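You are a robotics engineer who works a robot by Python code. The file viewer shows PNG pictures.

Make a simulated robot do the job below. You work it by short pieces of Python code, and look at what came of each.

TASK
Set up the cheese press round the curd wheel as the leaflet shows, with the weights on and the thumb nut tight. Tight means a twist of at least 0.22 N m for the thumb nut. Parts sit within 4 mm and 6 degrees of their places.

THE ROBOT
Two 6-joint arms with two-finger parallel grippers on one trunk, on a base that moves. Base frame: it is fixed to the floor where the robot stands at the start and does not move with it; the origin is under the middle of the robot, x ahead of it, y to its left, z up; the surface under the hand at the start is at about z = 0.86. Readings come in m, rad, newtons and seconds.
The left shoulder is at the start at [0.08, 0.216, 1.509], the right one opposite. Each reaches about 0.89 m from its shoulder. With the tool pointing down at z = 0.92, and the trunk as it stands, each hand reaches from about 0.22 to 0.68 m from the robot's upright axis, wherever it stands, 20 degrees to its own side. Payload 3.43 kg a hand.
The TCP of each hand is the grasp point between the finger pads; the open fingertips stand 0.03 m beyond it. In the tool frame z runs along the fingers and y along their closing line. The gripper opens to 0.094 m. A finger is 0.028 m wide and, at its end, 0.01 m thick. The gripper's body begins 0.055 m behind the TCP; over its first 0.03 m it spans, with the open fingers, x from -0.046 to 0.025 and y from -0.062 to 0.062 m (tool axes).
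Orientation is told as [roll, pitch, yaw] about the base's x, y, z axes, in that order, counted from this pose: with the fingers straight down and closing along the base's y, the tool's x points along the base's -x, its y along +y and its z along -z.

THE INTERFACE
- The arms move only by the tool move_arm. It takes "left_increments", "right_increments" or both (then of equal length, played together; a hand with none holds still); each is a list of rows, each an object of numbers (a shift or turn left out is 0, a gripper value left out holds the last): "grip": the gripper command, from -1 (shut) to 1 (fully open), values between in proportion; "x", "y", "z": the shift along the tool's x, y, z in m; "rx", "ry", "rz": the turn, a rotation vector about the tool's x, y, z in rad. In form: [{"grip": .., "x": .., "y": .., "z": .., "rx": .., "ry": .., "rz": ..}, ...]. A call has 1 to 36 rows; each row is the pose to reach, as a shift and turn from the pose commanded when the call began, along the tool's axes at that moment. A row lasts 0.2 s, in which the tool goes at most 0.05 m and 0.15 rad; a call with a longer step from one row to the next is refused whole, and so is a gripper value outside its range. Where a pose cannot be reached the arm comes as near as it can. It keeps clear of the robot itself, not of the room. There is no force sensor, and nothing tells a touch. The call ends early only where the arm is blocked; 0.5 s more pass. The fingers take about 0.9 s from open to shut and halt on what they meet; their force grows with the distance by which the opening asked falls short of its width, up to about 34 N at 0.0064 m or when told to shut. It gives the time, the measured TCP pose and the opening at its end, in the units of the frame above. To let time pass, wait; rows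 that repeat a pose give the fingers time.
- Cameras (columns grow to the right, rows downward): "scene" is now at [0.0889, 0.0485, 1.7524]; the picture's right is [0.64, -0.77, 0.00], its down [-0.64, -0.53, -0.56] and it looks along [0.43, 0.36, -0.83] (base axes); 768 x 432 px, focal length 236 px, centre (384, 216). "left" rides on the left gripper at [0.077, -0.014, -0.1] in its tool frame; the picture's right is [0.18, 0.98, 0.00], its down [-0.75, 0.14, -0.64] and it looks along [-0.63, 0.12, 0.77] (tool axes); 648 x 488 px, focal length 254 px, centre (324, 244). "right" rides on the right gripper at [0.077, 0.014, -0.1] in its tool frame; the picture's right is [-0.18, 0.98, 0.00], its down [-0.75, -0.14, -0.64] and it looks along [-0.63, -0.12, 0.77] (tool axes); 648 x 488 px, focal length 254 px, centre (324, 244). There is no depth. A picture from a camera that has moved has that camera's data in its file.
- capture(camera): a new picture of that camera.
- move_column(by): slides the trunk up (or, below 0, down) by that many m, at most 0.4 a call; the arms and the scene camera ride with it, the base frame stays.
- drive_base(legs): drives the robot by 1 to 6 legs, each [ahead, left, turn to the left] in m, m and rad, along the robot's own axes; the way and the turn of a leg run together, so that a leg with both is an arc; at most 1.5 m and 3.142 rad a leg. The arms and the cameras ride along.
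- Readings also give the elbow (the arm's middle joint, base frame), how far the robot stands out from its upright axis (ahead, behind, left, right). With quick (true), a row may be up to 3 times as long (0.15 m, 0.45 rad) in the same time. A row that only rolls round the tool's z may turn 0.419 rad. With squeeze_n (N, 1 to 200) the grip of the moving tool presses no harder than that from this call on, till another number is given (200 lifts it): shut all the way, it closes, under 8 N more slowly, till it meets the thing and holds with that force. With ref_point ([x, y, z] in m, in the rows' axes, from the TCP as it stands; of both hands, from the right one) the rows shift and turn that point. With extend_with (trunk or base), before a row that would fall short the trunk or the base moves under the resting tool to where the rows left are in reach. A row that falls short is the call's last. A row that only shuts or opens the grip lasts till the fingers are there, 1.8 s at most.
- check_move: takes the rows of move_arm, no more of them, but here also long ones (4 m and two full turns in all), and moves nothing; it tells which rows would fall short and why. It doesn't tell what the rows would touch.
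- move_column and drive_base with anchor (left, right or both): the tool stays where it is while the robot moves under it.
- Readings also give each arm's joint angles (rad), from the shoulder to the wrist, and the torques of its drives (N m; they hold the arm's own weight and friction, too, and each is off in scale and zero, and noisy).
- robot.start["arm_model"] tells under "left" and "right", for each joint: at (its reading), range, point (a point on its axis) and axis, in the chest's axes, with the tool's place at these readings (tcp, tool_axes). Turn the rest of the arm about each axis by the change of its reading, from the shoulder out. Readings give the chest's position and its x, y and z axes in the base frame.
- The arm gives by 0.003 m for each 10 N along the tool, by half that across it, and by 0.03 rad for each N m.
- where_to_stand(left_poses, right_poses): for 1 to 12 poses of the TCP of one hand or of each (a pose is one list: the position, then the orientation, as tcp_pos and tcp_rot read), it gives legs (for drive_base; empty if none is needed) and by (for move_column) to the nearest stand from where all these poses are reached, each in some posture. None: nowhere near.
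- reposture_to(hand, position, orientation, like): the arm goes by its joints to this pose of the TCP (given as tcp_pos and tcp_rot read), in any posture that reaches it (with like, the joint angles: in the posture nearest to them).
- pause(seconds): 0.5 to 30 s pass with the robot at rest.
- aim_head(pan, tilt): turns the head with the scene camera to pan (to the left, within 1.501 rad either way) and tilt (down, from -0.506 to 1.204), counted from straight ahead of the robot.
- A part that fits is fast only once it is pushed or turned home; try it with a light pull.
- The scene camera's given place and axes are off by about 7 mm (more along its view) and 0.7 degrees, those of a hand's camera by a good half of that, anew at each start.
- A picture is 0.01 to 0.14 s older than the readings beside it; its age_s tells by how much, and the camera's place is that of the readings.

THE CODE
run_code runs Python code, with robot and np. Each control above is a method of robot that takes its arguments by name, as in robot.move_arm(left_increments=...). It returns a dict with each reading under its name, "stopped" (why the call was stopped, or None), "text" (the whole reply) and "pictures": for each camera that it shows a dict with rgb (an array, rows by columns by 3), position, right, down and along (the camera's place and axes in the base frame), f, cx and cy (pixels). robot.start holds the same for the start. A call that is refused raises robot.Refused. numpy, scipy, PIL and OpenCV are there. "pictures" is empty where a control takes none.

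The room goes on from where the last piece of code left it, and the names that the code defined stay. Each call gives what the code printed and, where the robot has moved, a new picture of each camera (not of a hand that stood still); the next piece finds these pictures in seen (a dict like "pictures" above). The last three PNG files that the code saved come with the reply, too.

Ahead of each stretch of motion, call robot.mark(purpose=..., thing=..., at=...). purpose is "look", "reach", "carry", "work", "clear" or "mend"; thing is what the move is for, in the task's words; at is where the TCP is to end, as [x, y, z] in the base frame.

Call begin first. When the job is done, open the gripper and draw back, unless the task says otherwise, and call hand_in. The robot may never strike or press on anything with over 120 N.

Request:
begin()

```text
The code runs in /workdir/runs/start0.
t: 0.0
left_tcp_pos: [0.3899, 0.5194, 0.9993]
left_tcp_rot: [-0.001, 0.0, 0.0]
left_gripper_width: 0.0941
left_joint angles: [0.775, 0.223, 0.0, 1.593, 0.0, -1.817, -0.775]
left_joint torques: [-0.55, 11.18, 0.39, 6.18, 0.01, -0.11, 0.04]
left_elbow: [0.1624, 0.2973, 1.1654]
right_tcp_pos: [0.5179, 0.1046, 1.1198]
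right_tcp_rot: [-0.001, 0.0, 0.001]
right_gripper_width: 0.0937
right_joint angles: [-0.632, 0.606, 0.0, 1.381, 0.0, -1.986, 0.632]
right_joint torques: [0.05, 17.06, 0.6, 7.74, -0.01, 0.2, -0.04]
right_elbow: [0.2711, -0.0771, 1.2328]
trunk travel left (down, up): [-0.84, 0.0]
robot x, y, heading: [0.0016, -0.0017, -0.001]
stands out: [0.572, 0.332, 0.581, 0.313]
chest position: [0.0003, 0.0006, 1.5082]
chest axes: [[1.0, 0.0, -0.0002], [0.0, 1.0, -0.0001], [0.0002, 0.0001, 1.0]]
head pan, tilt: [0.689, 0.974]
at 0 s; pictures: scene, right, left
```

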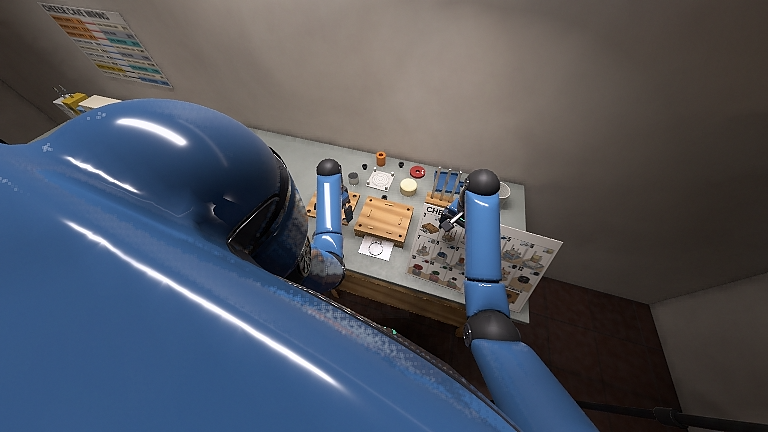

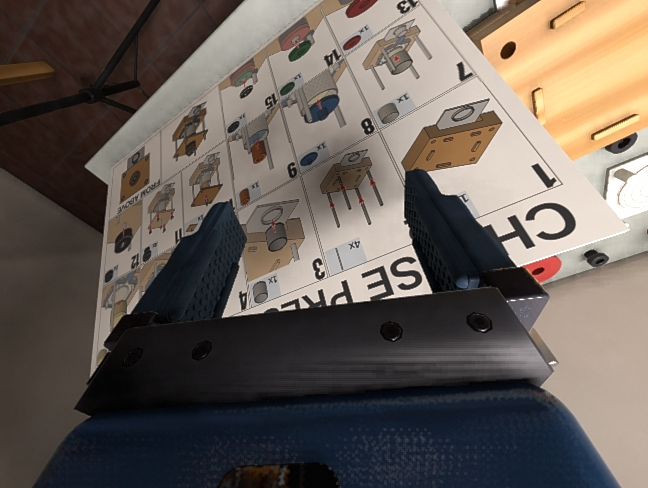

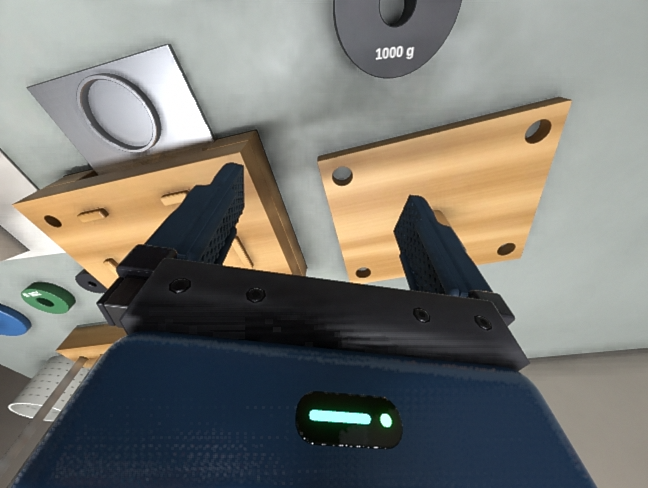

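```python
from PIL import Image
import cv2, os
print(os.getcwd())
print(robot.start.keys())
for k,v in robot.start['pictures'].items():
    print(k,{a:(b if a!='rgb' else b.shape) for a,b in v.items()})
print(robot.start['arm_model'])
print(robot.start['text'])
def save(img,name,crop=None,s=3,rot=0):
    a=img['rgb'] if isinstance(img,dict) else img
    if crop: a=a[crop[1]:crop[3],crop[0]:crop[2]]
    a=cv2.resize(np.ascontiguousarray(a),None,fx=s,fy=s,interpolation=cv2.INTER_CUBIC)
    if rot: a=np.rot90(a,rot)
    Image.fromarray(a).save(name)
P=robot.start['pictures']
save(P['scene'],'a.png',(290,130,580,330),5)
save(P['right'],'b.png',(60,0,648,380),3,2)
```

```text
/workdir/runs/start0
dict_keys(['stopped', 'text', 't', 'left_tcp_pos', 'left_tcp_rot', 'left_gripper_width', 'left_joint angles', 'left_joint torques', 'left_elbow', 'right_tcp_pos', 'right_tcp_rot', 'right_gripper_width', 'right_joint angles', 'right_joint torques', 'right_elbow', 'trunk travel left (down, up)', 'robot x, y, heading', 'stands out', 'chest position', 'chest axes', 'head pan, tilt', 'pictures', 'arm_model'])
scene {'position': array([0.0889, 0.0485, 1.7524]), 'right': array([ 0.6363, -0.7714,  0.    ]), 'down': array([-0.638 , -0.5263, -0.5622]), 'along': array([ 0.4337,  0.3578, -0.827 ]), 'f': 235.9, 'cx': 384.0, 'cy': 216.0, 'age_s': 0.017, 'rgb': (432, 768, 3)}
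right {'position': array([0.4399, 0.1202, 1.2202]), 'right': array([ 0.1853,  0.9827, -0.0011]), 'down': array([ 0.7539, -0.1415,  0.6416]), 'along': array([ 0.6303, -0.1197, -0.7671]), 'f': 253.6, 'cx': 324.0, 'cy': 244.0, 'age_s': 0.035, 'rgb': (488, 648, 3)}
left {'position': array([0.3117, 0.5038, 1.0983]), 'right': array([-1.832e-01,  9.831e-01,  9.000e-04]), 'down': array([0.755 , 0.1402, 0.6405]), 'along': array([ 0.6295,  0.118 , -0.768 ]), 'f': 253.6, 'cx': 324.0, 'cy': 244.0, 'age_s': 0.032, 'rgb': (488, 648, 3)}
{'left': {'at': [0.7751, 0.22427, 0.0, 1.59279, 0.0, -1.81706, -0.7751], 'range': [[-1.8675, 1.8675], [-1.15192, 2.16421], [0.0, 0.0], [0.03491, 2.56563], [-2.86234, 2.86234], [-2.00713, 2.00713], [-3.00197, 3.00197]], 'point': [[0.0796, 0.2154, 0.1021], [0.0797, 0.2154, 0.0003], [0.097, 0.2324, -0.1057], [0.1631, 0.2971, -0.3448], [0.24, 0.3724, -0.3559], [0.3896, 0.5189, -0.3033], [0.3896, 0.519, -0.3733]], 'axis': [[-0.0002, -0.0001, 1.0], [0.6998, -0.7144, 0.0001], [0.0, 0.0, 0.0], [0.6998, -0.7144, 0.0001], [-0.6928, -0.6786, -0.244], [0.6998, -0.7144, 0.0], [-0.0002, -0.0002, 1.0]], 'slides': [False, False, False, False, False, False, False], 'tcp': [0.3896, 0.519, -0.5083], 'tool_axes': [[-1.0, 0.0, -0.0002], [0.0, 1.0, 0.0002], [0.0002, 0.0002, -1.0]]}, 'right': {'at': [-0.63216, 0.60545, 0.0, 1.38073, -0.00017, -1.98636, 0.63216], 'range': [[-1.8675, 1.8675], [-1.15192, 2.16421], [0.0, 0.0], [0.03491, 2.56563], [-2.86234, 2.86234], [-2.00713, 2.00713], [-3.00197, 3.00197]], 'point': [[0.0796, -0.2159, 0.1021], [0.0797, -0.2158, 0.0002], [0.1296, -0.1793, -0.0892], [0.2707, -0.0759, -0.2767], [0.3578, -0.0122, -0.2695], [0.5171, 0.1045, -0.1823], [0.5172, 0.1045, -0.2523]], 'axis': [[0.0002, 0.0001, -1.0], [0.5908, -0.8068, 0.0], [0.0, 0.0, 0.0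], [0.5908, -0.8068, 0.0], [0.7381, 0.5405, 0.4038], [0.5908, -0.8068, 0.0001], [0.0002, 0.0, -1.0]], 'slides': [False, False, False, False, False, False, False], 'tcp': [0.5172, 0.1045, -0.3873], 'tool_axes': [[-1.0, 0.0, -0.0002], [0.0, 1.0, 0.0], [0.0002, 0.0, -1.0]]}}
t: 0.0
left_tcp_pos: [0.3899, 0.5194, 0.9993]
left_tcp_rot: [-0.001, 0.0, 0.0]
left_gripper_width: 0.0941
left_joint angles: [0.775, 0.223, 0.0, 1.593, 0.0, -1.817, -0.775]
left_joint torques: [-0.55, 11.18, 0.39, 6.18, 0.01, -0.11, 0.04]
left_elbow: [0.1624, 0.2973, 1.1654]
right_tcp_pos: [0.5179, 0.1046, 1.1198]
right_tcp_rot: [-0.001, 0.0, 0.001]
right_gripper_width: 0.0937
right_joint angles: [-0.632, 0.606, 0.0, 1.381, 0.0, -1.986, 0.632]
right_joint torques: [0.05, 17.06, 0.6, 7.74, -0.01, 0.2, -0.04]
right_elbow: [0.2711, -0.0771, 1.2328]
trunk travel left (down, up): [-0.84, 0.0]
robot x, y, heading: [0.0016, -0.0017, -0.001]
stands out: [0.572, 0.332, 0.581, 0.313]
chest position: [0.0003, 0.0006, 1.5082]
chest axes: [[1.0, 0.0, -0.0002], [0.0, 1.0, -0.0001], [0.0002, 0.0001, 1.0]]
head pan, tilt: [0.689, 0.974]
at 0 s; pictures: a.png, b.png
```

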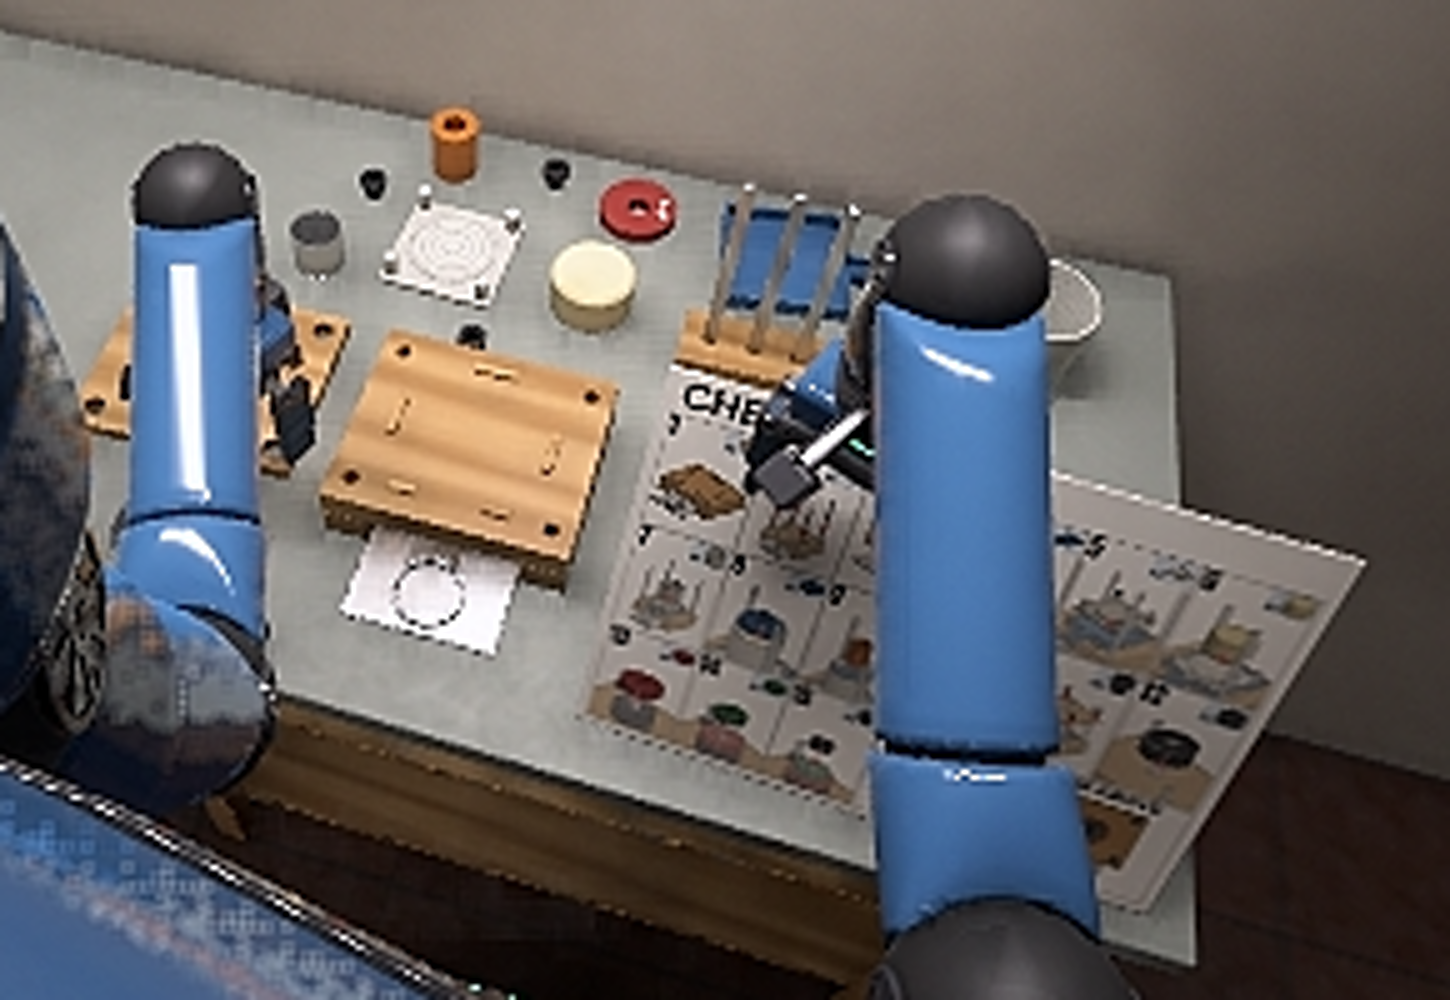

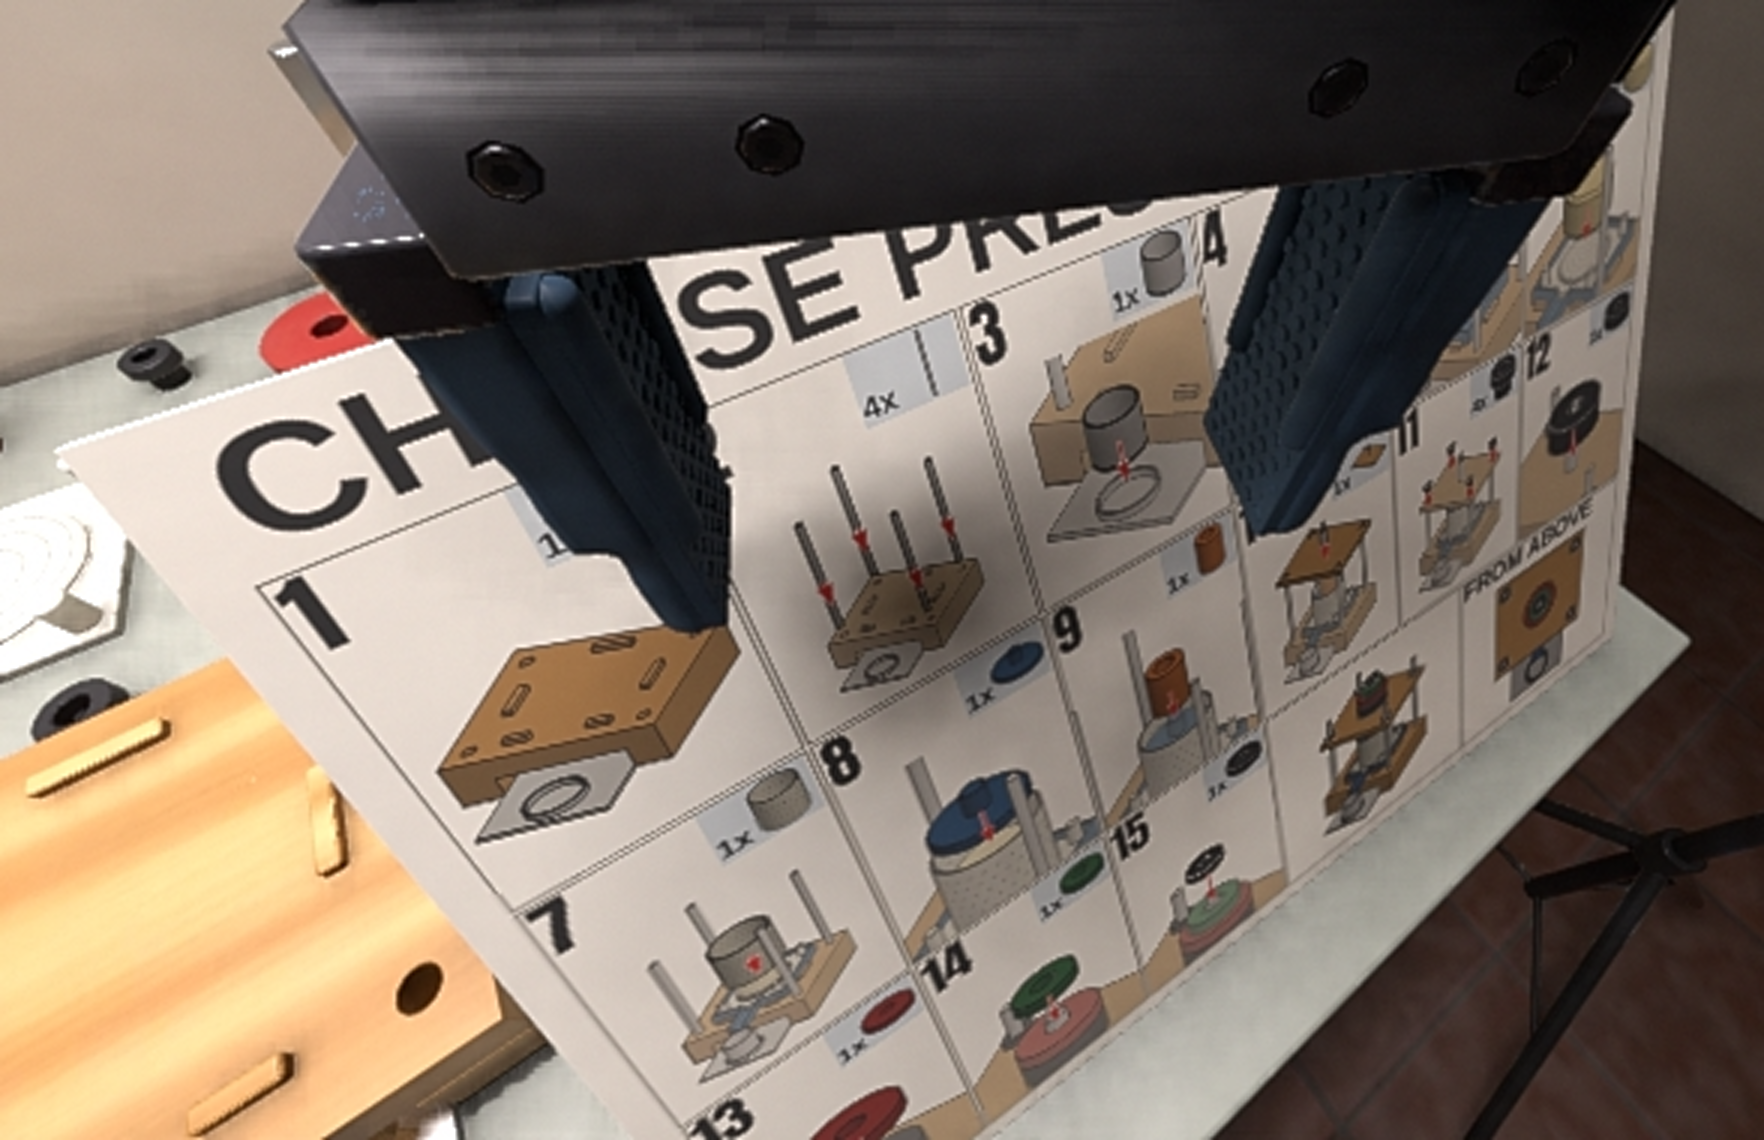

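```python
def ray(p,u,v):
    d=np.array(p['along'])+np.array(p['right'])*(u-p['cx'])/p['f']+np.array(p['down'])*(v-p['cy'])/p['f']
    return np.array(p['position']),d/np.linalg.norm(d)
def bp(p,u,v,z):
    o,d=ray(p,u,v); return o+d*(z-o[2])/d[2]
def proj(p,X):
    X=np.asarray(X,float)-np.array(p['position'])
    zz=X@np.array(p['along'])
    return np.stack([p['cx']+p['f']*(X@np.array(p['right']))/zz,p['cy']+p['f']*(X@np.array(p['down']))/zz],-1)
def ortho(p,z,x0,x1,y0,y1,res=0.001,grid=0.05,name=None):
    xs=np.arange(x1,x0,-res); ys=np.arange(y1,y0,-res)
    Y,X=np.meshgrid(ys,xs)
    W=np.stack([X,Y,np.full_like(X,z)],-1)
    uv=proj(p,W).astype(np.float32)
    zz=(W-np.array(p['position']))@np.array(p['along'])
    uv[zz<0.01]=-100
    im=cv2.remap(np.ascontiguousarray(p['rgb']),uv[...,0],uv[...,1],cv2.INTER_CUBIC)
    if grid:
        for x in np.arange(np.ceil(x0/grid)*grid,x1,grid):
            r=int(round((x1-x)/res)); cv2.line(im,(0,r),(12,r),(255,255,0),1); cv2.putText(im,'%.2f'%x,(14,r+4),0,0.45,(255,255,0),1)
            for y in np.arange(np.ceil(y0/grid)*grid,y1,grid):
                c=int(round((y1-y)/res)); cv2.drawMarker(im,(c,r),(0,255,255),cv2.MARKER_CROSS,5,1)
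        for y in np.arange(np.ceil(y0/grid)*grid,y1,grid):
            c=int(round((y1-y)/res)); cv2.line(im,(c,0),(c,12),(255,255,0),1); cv2.putText(im,'%.2f'%y,(c-16,26),0,0.45,(255,255,0),1)
    if name: Image.fromarray(im).save(name)
    return im
ortho(P['scene'],0.86,0.0,1.0,-0.35,1.0,0.001,0.1,'a.png')
ortho(P['left'],0.86,0.1,0.8,0.0,0.9,0.0008,0.1,'b.png')
save(P['left'],'c.png',None,2)
```

```text
at 0 s; pictures: a.png, b.png, c.png
```

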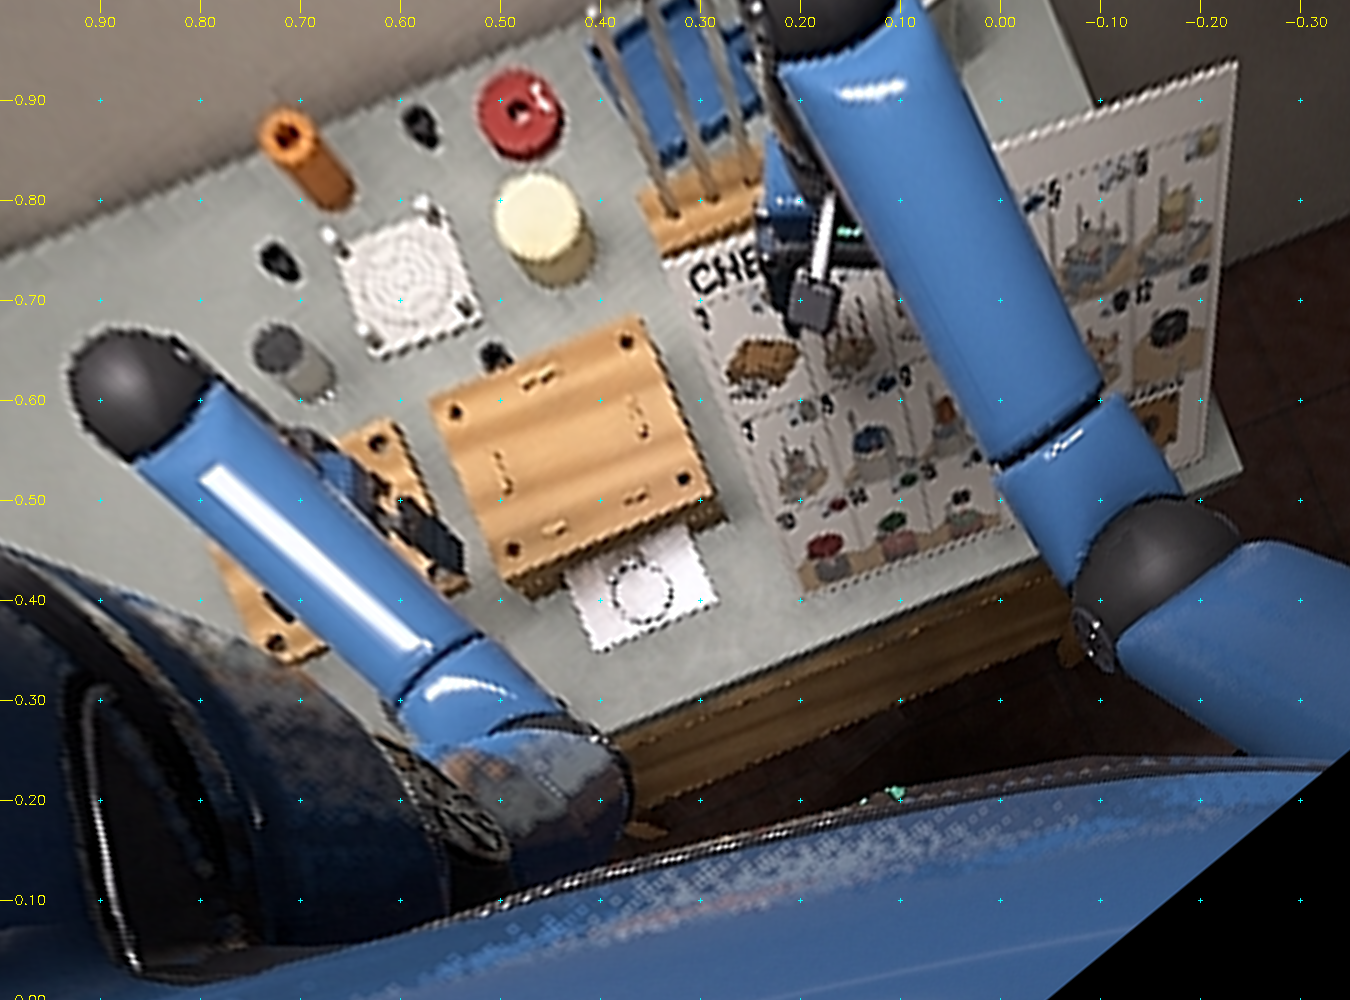

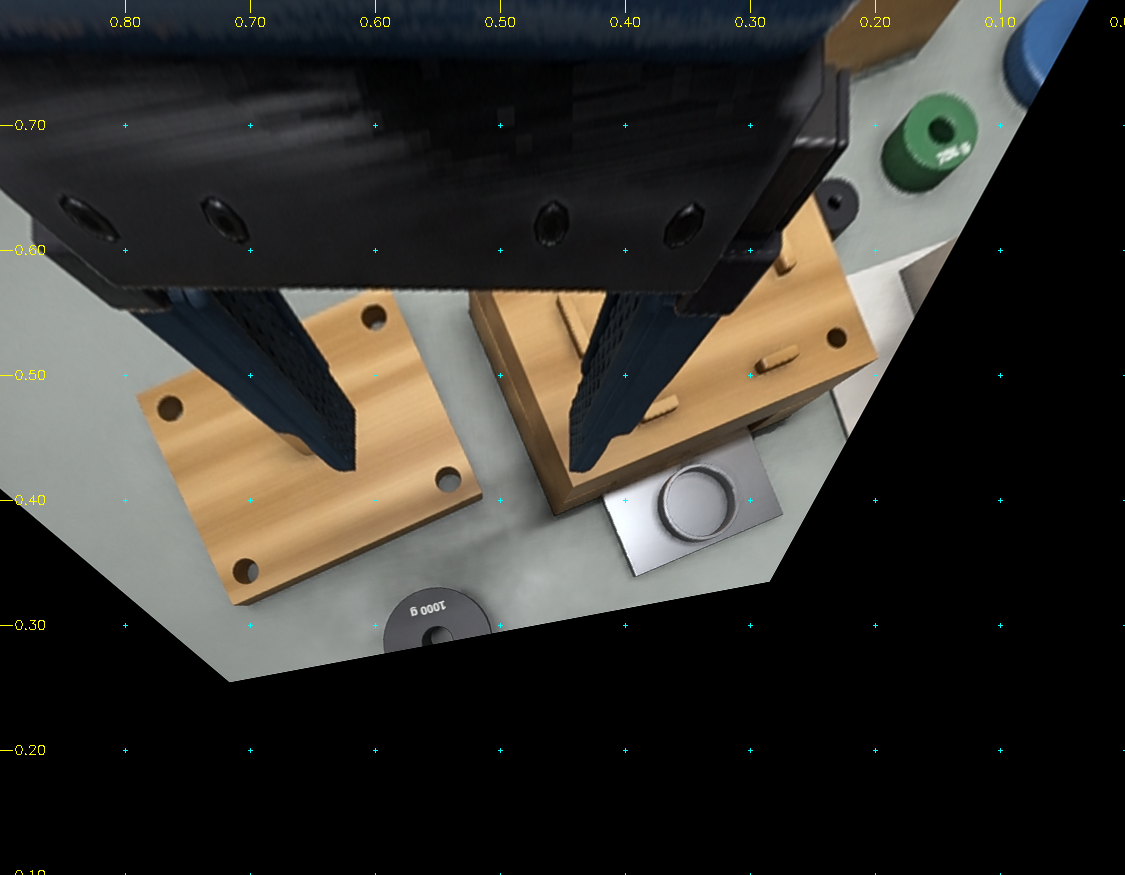

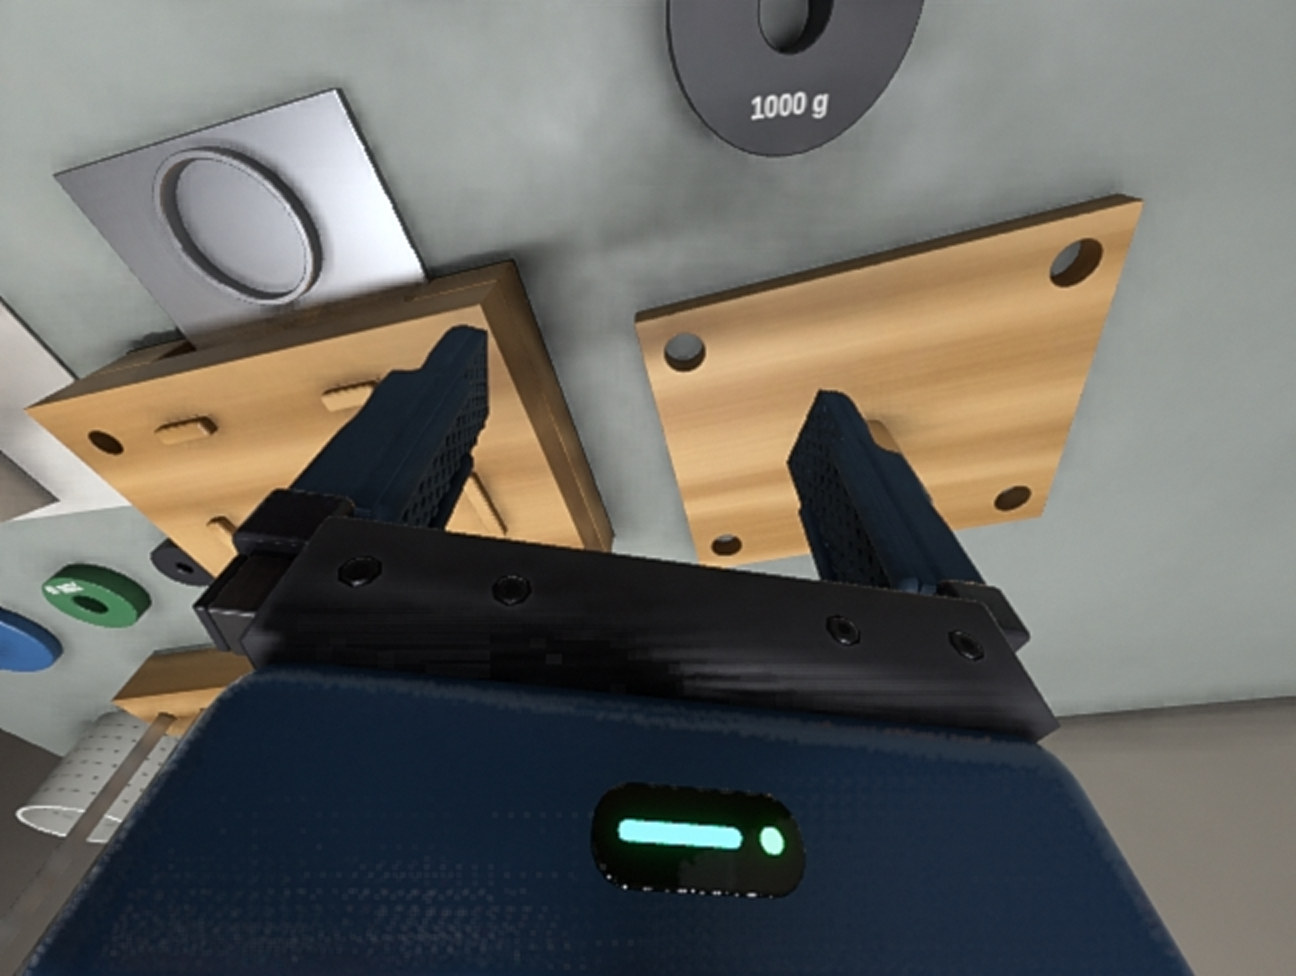

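```python
def tri(obs):
    A=np.zeros((3,3)); b=np.zeros(3)
    for p,u,v in obs:
        o,d=ray(p,u,v); M=np.eye(3)-np.outer(d,d); A+=M; b+=M@o
    X=np.linalg.solve(A,b)
    return X,[np.round(proj(p,X)-np.array([u,v]),1) for p,u,v in obs]
print(tri([(P['scene'],424,203),(P['right'],628.7,230)]))
print(bp(P['scene'],406,273,0.86),bp(P['scene'],518,312,0.86))
print(bp(P['right'],648-1622/3,380-645/3,0.86))
TL,_=tri([(P['scene'],424,203),(P['right'],628.7,230)])
BL=bp(P['scene'],406,273,0.86);BR=bp(P['scene'],518,312,0.86)
def rect(p,O,ex,ey,w,h,res,name):
    us=np.arange(-0.02,w+0.02,res); vs=np.arange(h+0.02,-0.02,-res)
    U,V=np.meshgrid(us,vs)
    W=O+U[...,None]*ex+V[...,None]*ey
    uv=proj(p,W).astype(np.float32)
    im=cv2.remap(np.ascontiguousarray(p['rgb']),uv[...,0],uv[...,1],cv2.INTER_CUBIC)
    if name: Image.fromarray(im).save(name)
    return im
ex=BR-BL; w=np.linalg.norm(ex); ex/=w; ey=TL-BL; print(ey@ex); ey-=ex*(ey@ex); h=np.linalg.norm(ey); ey/=h
print(w,h,ex,ey)
rect(P['right'],BL,ex,ey,w,h,0.00025,'a.png');rect(P['scene'],BL,ex,ey,w,h,0.0003,'b.png');
```

```text
(array([0.54202457, 0.25122344, 1.12258528]), [array([-0.6,  0.5]), array([-1.4,  5.4])])
[0.4029895  0.19558057 0.86      ] [ 0.5415344  -0.20047781  0.86      ]
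[ 0.52832016 -0.22104954  0.86      ]
-0.006614112657391992
0.41959138287495173 0.30221542080111385 [ 3.30190041e-01 -9.43914475e-01  2.64596241e-16] [0.4672792  0.1634586  0.86886791]
at 0 s; pictures: a.png, b.png
```

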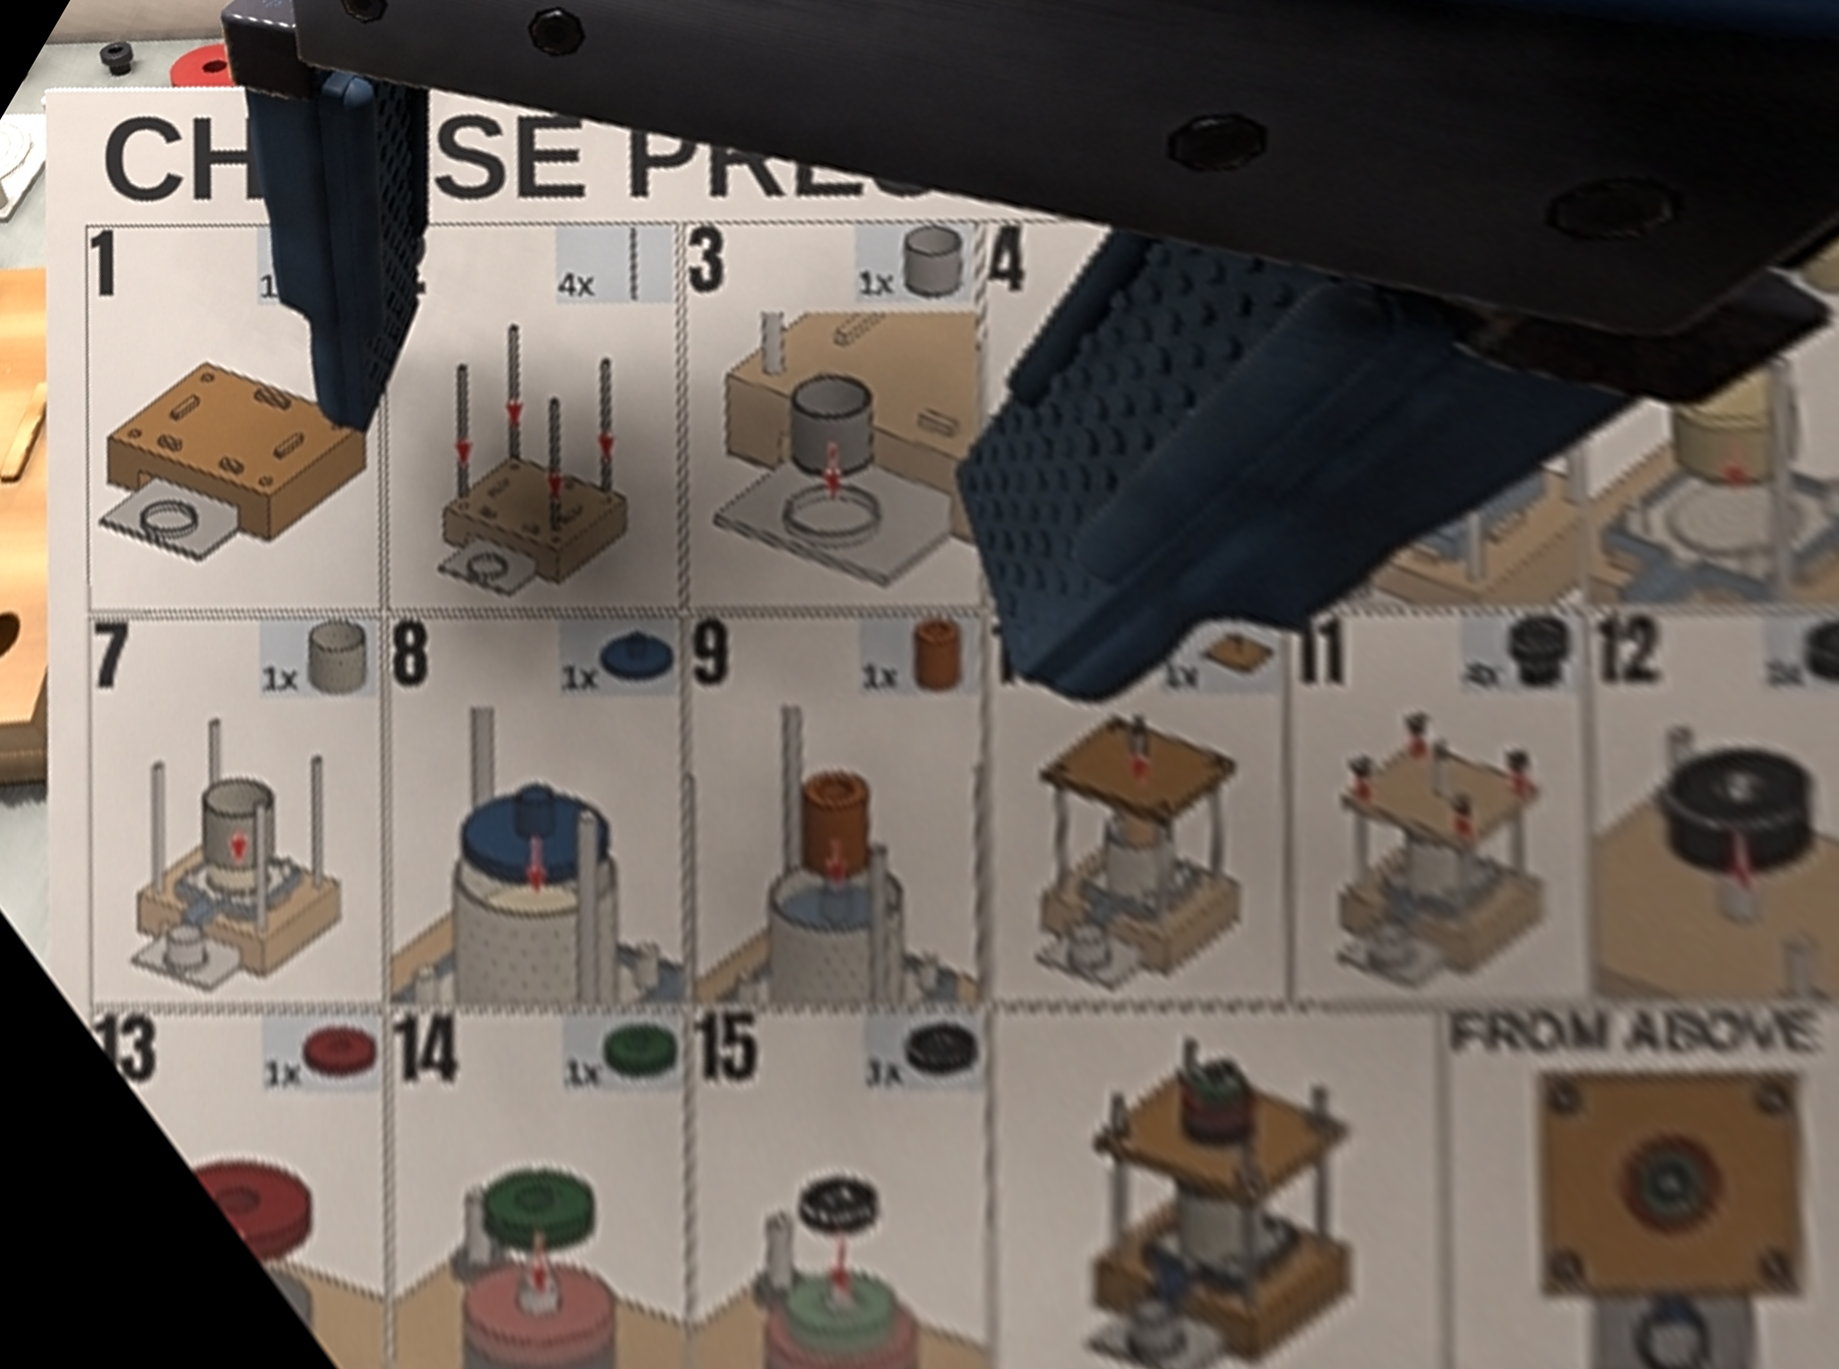

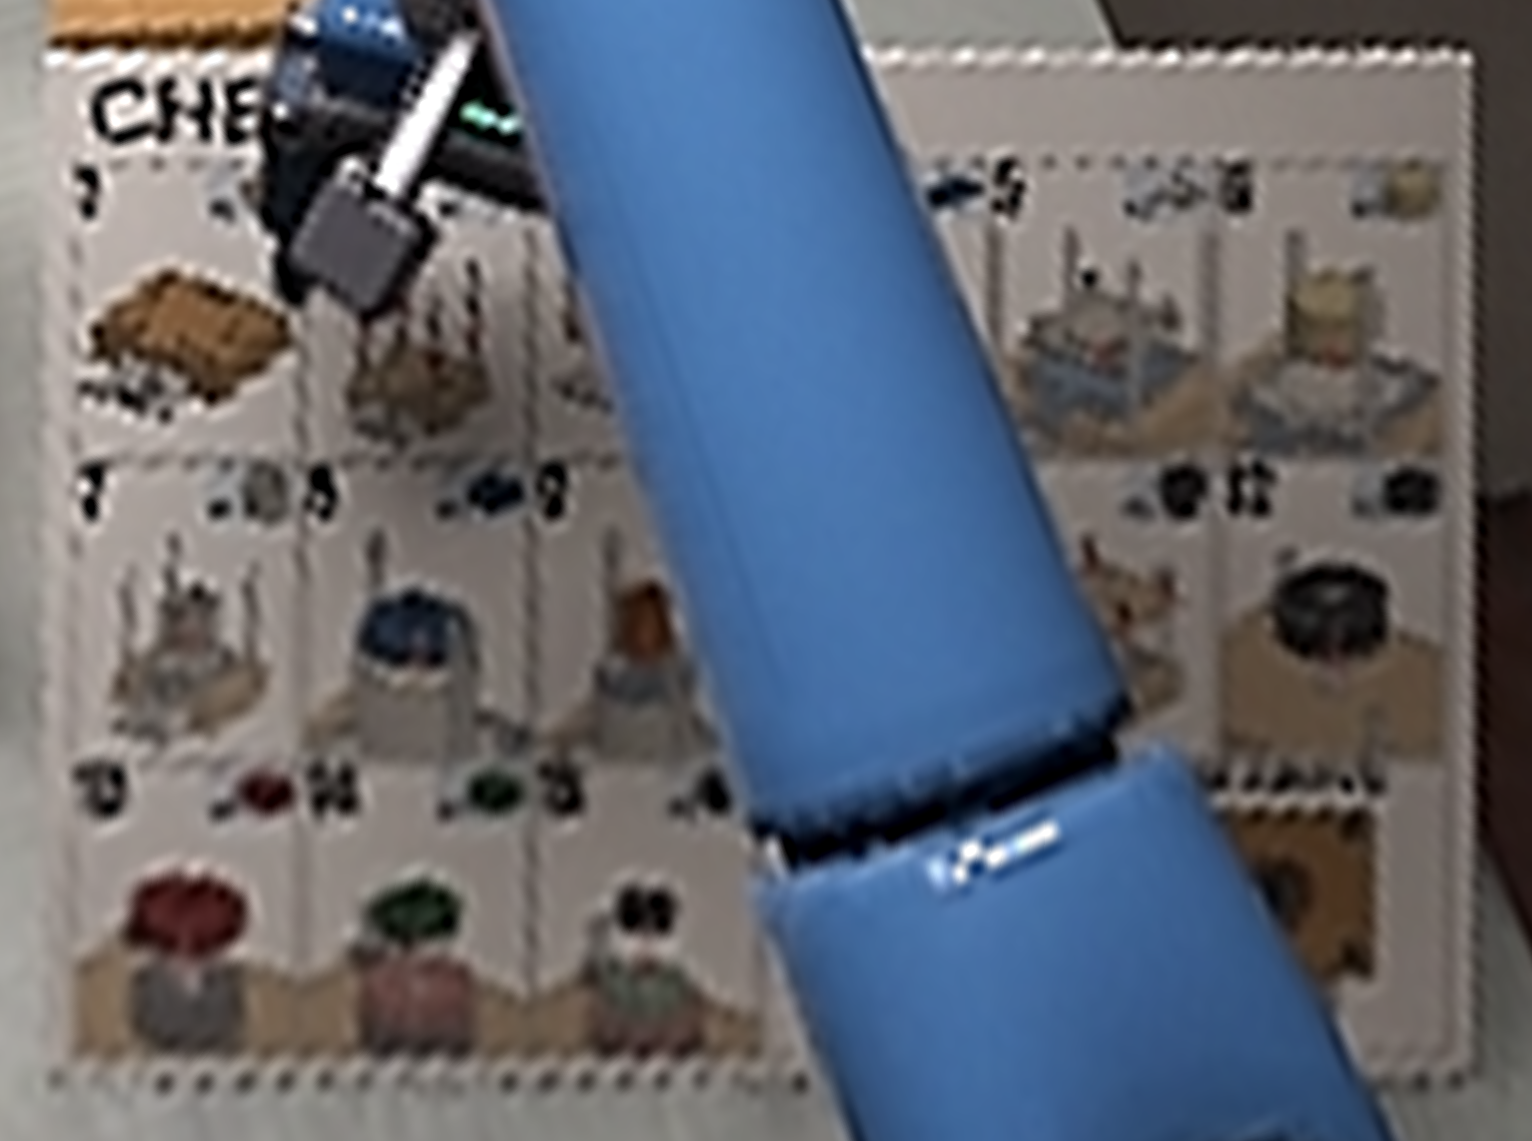

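```python
import time
np.set_printoptions(precision=4,suppress=True,linewidth=160)
print('tripod',tri([(P['scene'],663,415),(P['right'],95,92)]))
S=P['scene']
print('room corner',bp(S,650,303,0),'wall',bp(S,545,277,0),'other wall',bp(S,680,400,0))
for n,uv in dict(fr=(529,323),br=(524,185),bl=(250,128),fl=(345,270)).items(): print(n,bp(S,*uv,0.86))
print('legs',bp(S,337,297,0),bp(S,460,334,0))
save(S,'a.png',(300,150,768,432),3.5)
print([m for m in dir(robot) if not m.startswith('_')])
```

```text
tripod (array([ 0.4543, -0.3863,  0.8831]), [array([-93.4, -40.7]), array([-153.1,   48.7])])
room corner [ 1.6406 -1.1478  0.    ] wall [ 1.3558 -0.5007  0.    ] other wall [ 1.106  -1.3648  0.    ]
fr [ 0.5305 -0.2444  0.86  ]
br [1.1496 0.012  0.86  ]
bl [0.5374 1.4831 0.86  ]
fl [0.2593 0.3892 0.86  ]
legs [0.2398 0.6168 0.    ] [ 0.5942 -0.195   0.    ]
['Refused', 'start']
at 0 s; pictures: a.png
```

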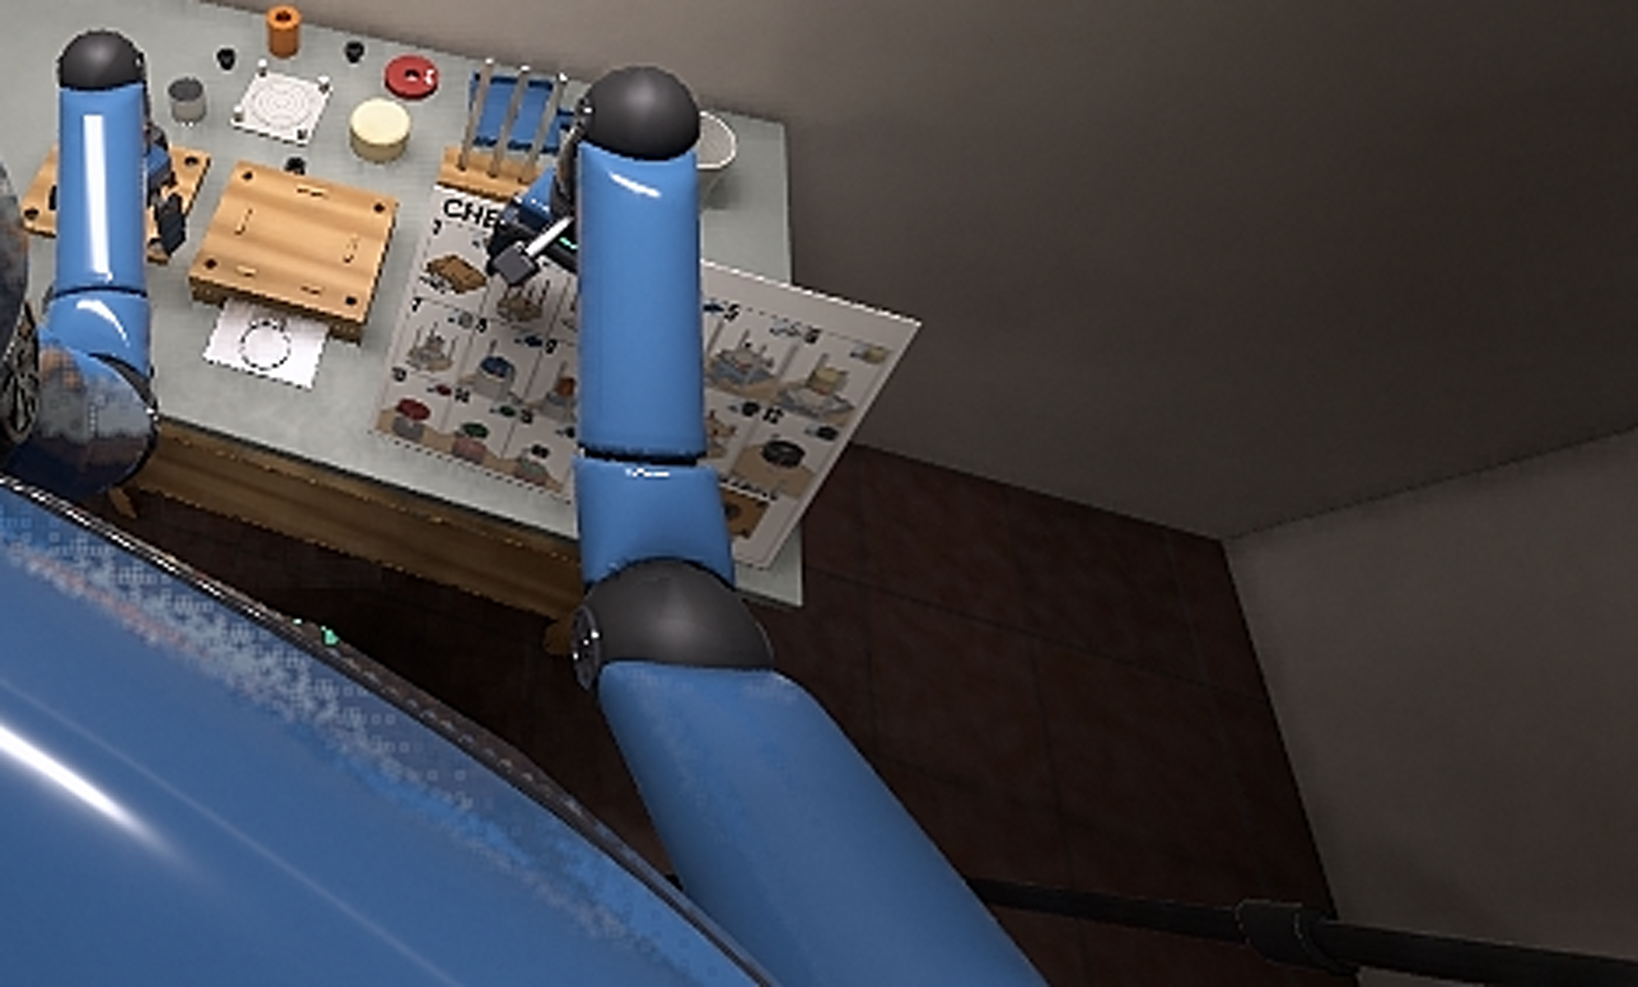

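```python
from scipy.spatial.transform import Rotation as Rot
for name,pos in dict(red=(0.87,0.47,0.9),tray=(0.88,0.3,0.9),hoop=(0.93,0.03,0.95),green=(0.67,0.16,0.9),spacer=(0.81,0.66,0.92)).items():
    for hand in ('left','right'):
        try:
            r=robot.where_to_stand(**{hand+'_poses':[list(pos)+[0,0,0.385]]})
            print(name,hand,r['text'])
        except Exception as e: print(name,hand,'ERR',e)
r=robot.check_move(right_increments=[dict(z=-0.08)])
print(r)
```

```text
red left legs: [[0.15, 0.075, 0.0], [0.0, 0.0, -0.262]]
by: -0.3
red right legs: None
by: None
tray left legs: [[0.15, 0.075, 0.0], [0.0, 0.0, -1.047]]
by: -0.2
tray right legs: [[0.15, 0.075, 0.0], [0.0, 0.0, 1.047]]
by: -0.2
hoop left legs: [[0.15, 0.0, 0.0], [0.0, 0.0, -1.047]]
by: -0.1
hoop right legs: [[0.225, 0.075, 0.0], [0.0, 0.0, 0.524]]
by: -0.1
green left legs: [[0.075, 0.0, 0.0], [0.0, 0.0, -0.262]]
by: -0.1
green right legs: [[0.15, 0.15, 0.0], [0.0, 0.0, 0.262]]
by: -0.1
spacer left legs: None
by: None
spacer right legs: None
by: None
{'stopped': None, 'text': 'right hand would fall short: row 1 (row 1: joint 5 at its end (1 is at the shoulder); short by 0.07 m and 0.0 rad; no clear posture reaches the last pose from here; it does with the base -0.1 m ahead and 0.0 to the left; it does with the tool turned by [0.192, -0.192, 0.0] rad about the base axes; with extend_with the robot looks for a place from which the rows are in reach)', 'right hand would fall short': 'row 1 (row 1: joint 5 at its end (1 is at the shoulder); short by 0.07 m and 0.0 rad; no clear posture reaches the last pose from here; it does with the base -0.1 m ahead and 0.0 to the left; it does with the tool turned by [0.192, -0.192, 0.0] rad about the base axes; with extend_with the robot looks for a place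 from which the rows are in reach)', 'pictures': {}}
at 0 s; pictures: scene
```

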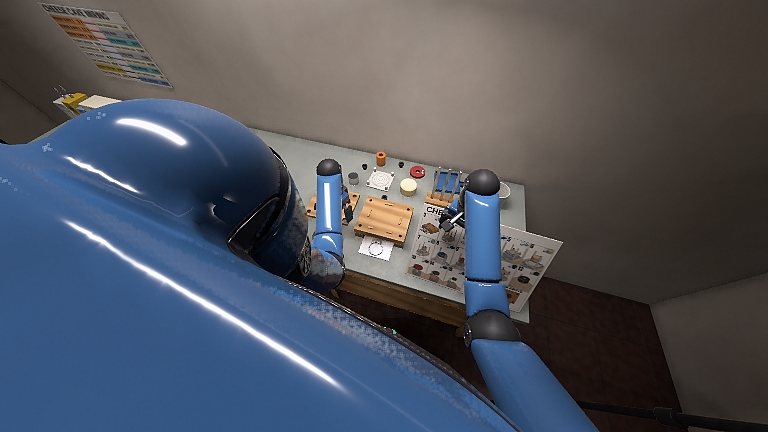

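```python
lib=r'''
import numpy as np, cv2, pickle, time, datetime
from PIL import Image
from scipy.spatial.transform import Rotation as Rot, Slerp
from scipy.optimize import least_squares
np.set_printoptions(precision=4,suppress=True,linewidth=170)
R0=np.diag([-1.,1,-1])
def Rx(a): return Rot.from_rotvec([a,0,0]).as_matrix()
def Ry(a): return Rot.from_rotvec([0,a,0]).as_matrix()
def Rz(a): return Rot.from_rotvec([0,0,a]).as_matrix()
def rpy2R(r): return Rot.from_euler('xyz',r).as_matrix()@R0
def R2rpy(R): return Rot.from_matrix(R@R0.T).as_euler('xyz')
def TR(head,tilt=0,roll=0):
    # fingers lean by tilt toward azimuth head; roll about the fingers (counted like yaw)
    return Rz(head)@Ry(-tilt)@Rz(roll)@R0
L1,D1,L2,D2,LT=0.3643,0.102,0.3197,-0.116,0.205
SH={'left':np.array([0.0797,0.2155,0.0002]),'right':np.array([0.0797,-0.2158,0.0002])}
SG={'left':1,'right':-1}
LO=np.array([-1.8675,-1.15192,0.03491,-2.86234,-2.00713,-3.00197]);HI=np.array([1.8675,2.16421,2.56563,2.86234,2.00713,3.00197])
def fk(h,q,st):
    # q 6 joints; st=(x,y,heading,chest z)
    s=SG[h]; Rb=Rz(st[2]); S=np.array([st[0],st[1],st[3]])+Rb@SH[h]
    Ra=Rb@Rz(s*q[0]); dn=np.array([0,0,-1.])
    E=S+L1*Ra@Ry(-(q[1]+D1))@dn; W=E+L2*Ra@Ry(-(q[1]+q[2]+D2))@dn
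    R=Ra@Ry(-(q[1]+q[2]))@Rz(s*q[3])@Ry(-q[4])@Rz(q[5])@R0
    return dict(S=S,E=E,W=W,R=R,p=W+LT*R[:,2],du=Ra@Ry(-q[1])@dn,df=Ra@Ry(-(q[1]+q[2]))@dn)
def wrap(a): return (a+np.pi)%(2*np.pi)-np.pi
def ik(h,p,R,st,near=None):
    s=SG[h]; Rb=Rz(st[2]); S=np.array([st[0],st[1],st[3]])+Rb@SH[h]
    w=Rb.T@(np.asarray(p)-LT*R[:,2]-S); az=np.arctan2(w[1],w[0]); r=np.hypot(w[0],w[1]); d=np.hypot(r,w[2])
    if d>L1+L2-1e-4: return None,(L1+L2-d)*10-0.05
    b=np.arccos(np.clip((d*d-L1*L1-L2*L2)/(2*L1*L2),-1,1))
    a=np.arctan2(r,-w[2])-np.arctan2(L2*np.sin(b),L1+L2*np.cos(b))
    q2=a-D1; q4=a+b-D2-q2
    M=(Rb@Rz(az)@Ry(-(q2+q4))).T@R@R0.T
    e1=np.arctan2(M[1,2],M[0,2]); e2=np.arccos(np.clip(M[2,2],-1,1)); e3=np.arctan2(M[2,1],-M[2,0])
    sols=[np.array([s*az,q2,q4,s*e1,-e2,e3]),np.array([s*az,q2,q4,s*wrap(e1+np.pi),e2,wrap(e3+np.pi)])]
    q=sols[0] if near is None else min(sols,key=lambda x:np.abs(x-near).sum())
    m=min((q-LO).min(),(HI-q).min(),(L1+L2-d)*10)
    return q,m
def q6(r,h): return np.array(r[h+'_joint angles'])[[0,1,3,4,5,6]]
def stance(r):
    c=r['chest position']; ax=np.array(r['chest axes'])
    return np.array([c[0],c[1],np.arctan2(ax[0][1],ax[0][0]),c[2]])
def pose(r,h): return np.array(r[h+'_tcp_pos'],float),rpy2R(r[h+'_tcp_rot'])
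def ray(p,u,v):
    d=np.array(p['along'])+np.array(p['right'])*(u-p['cx'])/p['f']+np.array(p['down'])*(v-p['cy'])/p['f']
    return np.array(p['position']),d/np.linalg.norm(d)
def bp(p,u,v,z):
    o,d=ray(p,u,v); return o+d*(z-o[2])/d[2]
def proj(p,X):
    X=np.asarray(X,float)-np.array(p['position'])
    zz=X@np.array(p['along'])
    return np.stack([p['cx']+p['f']*(X@np.array(p['right']))/zz,p['cy']+p['f']*(X@np.array(p['down']))/zz],-1)
def tri(obs):
    A=np.zeros((3,3)); b=np.zeros(3)
    for p,u,v in obs:
        o,d=ray(p,u,v); M=np.eye(3)-np.outer(d,d); A+=M; b+=M@o
    X=np.linalg.solve(A,b)
    X=least_squares(lambda X:np.concatenate([proj(p,X)-[u,v] for p,u,v in obs]),X).x
    return X,[np.round(proj(p,X)-np.array([u,v]),1) for p,u,v in obs]
def save(img,name,crop=None,s=3,rot=0):
    a=img['rgb'] if isinstance(img,dict) else img
    if crop: a=a[crop[1]:crop[3],crop[0]:crop[2]]
    a=cv2.resize(np.ascontiguousarray(a),None,fx=s,fy=s,interpolation=cv2.INTER_CUBIC)
    if rot: a=np.rot90(a,rot)
    Image.fromarray(a).save(name)
'''
open('lib.py','w').write(lib); exec(lib)
r0=robot.start
for h in ('left','right'):
    f=fk(h,q6(r0,h),stance(r0)); print(f['p'],r0[h+'_tcp_pos'],R2rpy(f['R']),f['E'],r0[h+'_elbow'])
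    print(ik(h,*pose(r0,h),stance(r0)),q6(r0,h))
# check against the given model at random joints
def fk_poe(h,q7):
    m=r0['arm_model'][h]; T=np.eye(4)
    for i in range(7):
        ax=np.array(m['axis'][i]); 
        if np.linalg.norm(ax)<.5: continue
        R=Rot.from_rotvec(ax/np.linalg.norm(ax)*(q7[i]-m['at'][i])).as_matrix(); A=np.eye(4); A[:3,:3]=R; A[:3,3]=np.array(m['point'][i])-R@m['point'][i]; T=T@A
    return T[:3,:3]@m['tcp']+T[:3,3], T[:3,:3]@np.array(m['tool_axes']).T
for h in ('left','right'):
    q=np.array([.3,.5,1.2,.7,-1.1,.9]); p,R=fk_poe(h,np.insert(q,2,0)); f=fk(h,q,(0,0,0,0)); print(p-f['p'],np.abs(R-f['R']).max(),ik(h,f['p'],f['R'],(0,0,0,0)))
CAM={}
for h in ('left','right'):
    p,R=pose(r0,h); c=P[h]
    CAM[h]=(R.T@(c['position']-p),R.T@np.stack([c['right'],c['down'],c['along']],1)); print(CAM[h])
```

```text
[0.3895 0.5192 0.9994] [0.3899, 0.5194, 0.9993] [-0.0007  0.0007 -0.    ] [0.1631 0.2975 1.1632] [0.1624, 0.2973, 1.1654]
(array([ 0.775 ,  0.2241,  1.5913,  0.0007, -1.8161, -0.7748]), np.float64(0.19103446451721995)) [ 0.775  0.223  1.593  0.    -1.817 -0.775]
[0.5177 0.1053 1.1212] [0.5179, 0.1046, 1.1198] [-0.0006 -0.0008  1.264 ] [ 0.2712 -0.0752  1.2317] [0.2711, -0.0771, 1.2328]
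(array([-0.6311,  0.6049,  1.3783, -0.0009, -1.9839, -0.6297]), np.float64(0.02327129770527203)) [-0.632  0.606  1.381  0.    -1.986  0.632]
[ 0.0001 -0.0001  0.0001] 0.0002116892593269637 (array([ 0.3,  0.5,  1.2,  0.7, -1.1,  0.9]), np.float64(0.8044007223024441))
[ 0.     -0.0001  0.0002] 1.1831475712580695 (array([ 0.3,  0.5,  1.2,  0.7, -1.1,  0.9]), np.float64(0.8044007223024452))
(array([ 0.0782, -0.0157, -0.099 ]), array([[ 0.1832, -0.755 , -0.6295],
       [ 0.9831,  0.1396,  0.1188],
       [-0.0019, -0.6406,  0.7679]]))
(array([ 0.078 ,  0.0156, -0.1004]), array([[-0.1863, -0.7538, -0.6302],
       [ 0.9825, -0.1429, -0.1196],
       [ 0.0001, -0.6415,  0.7672]]))
at 0 s; pictures: none, as the robot has not moved
```

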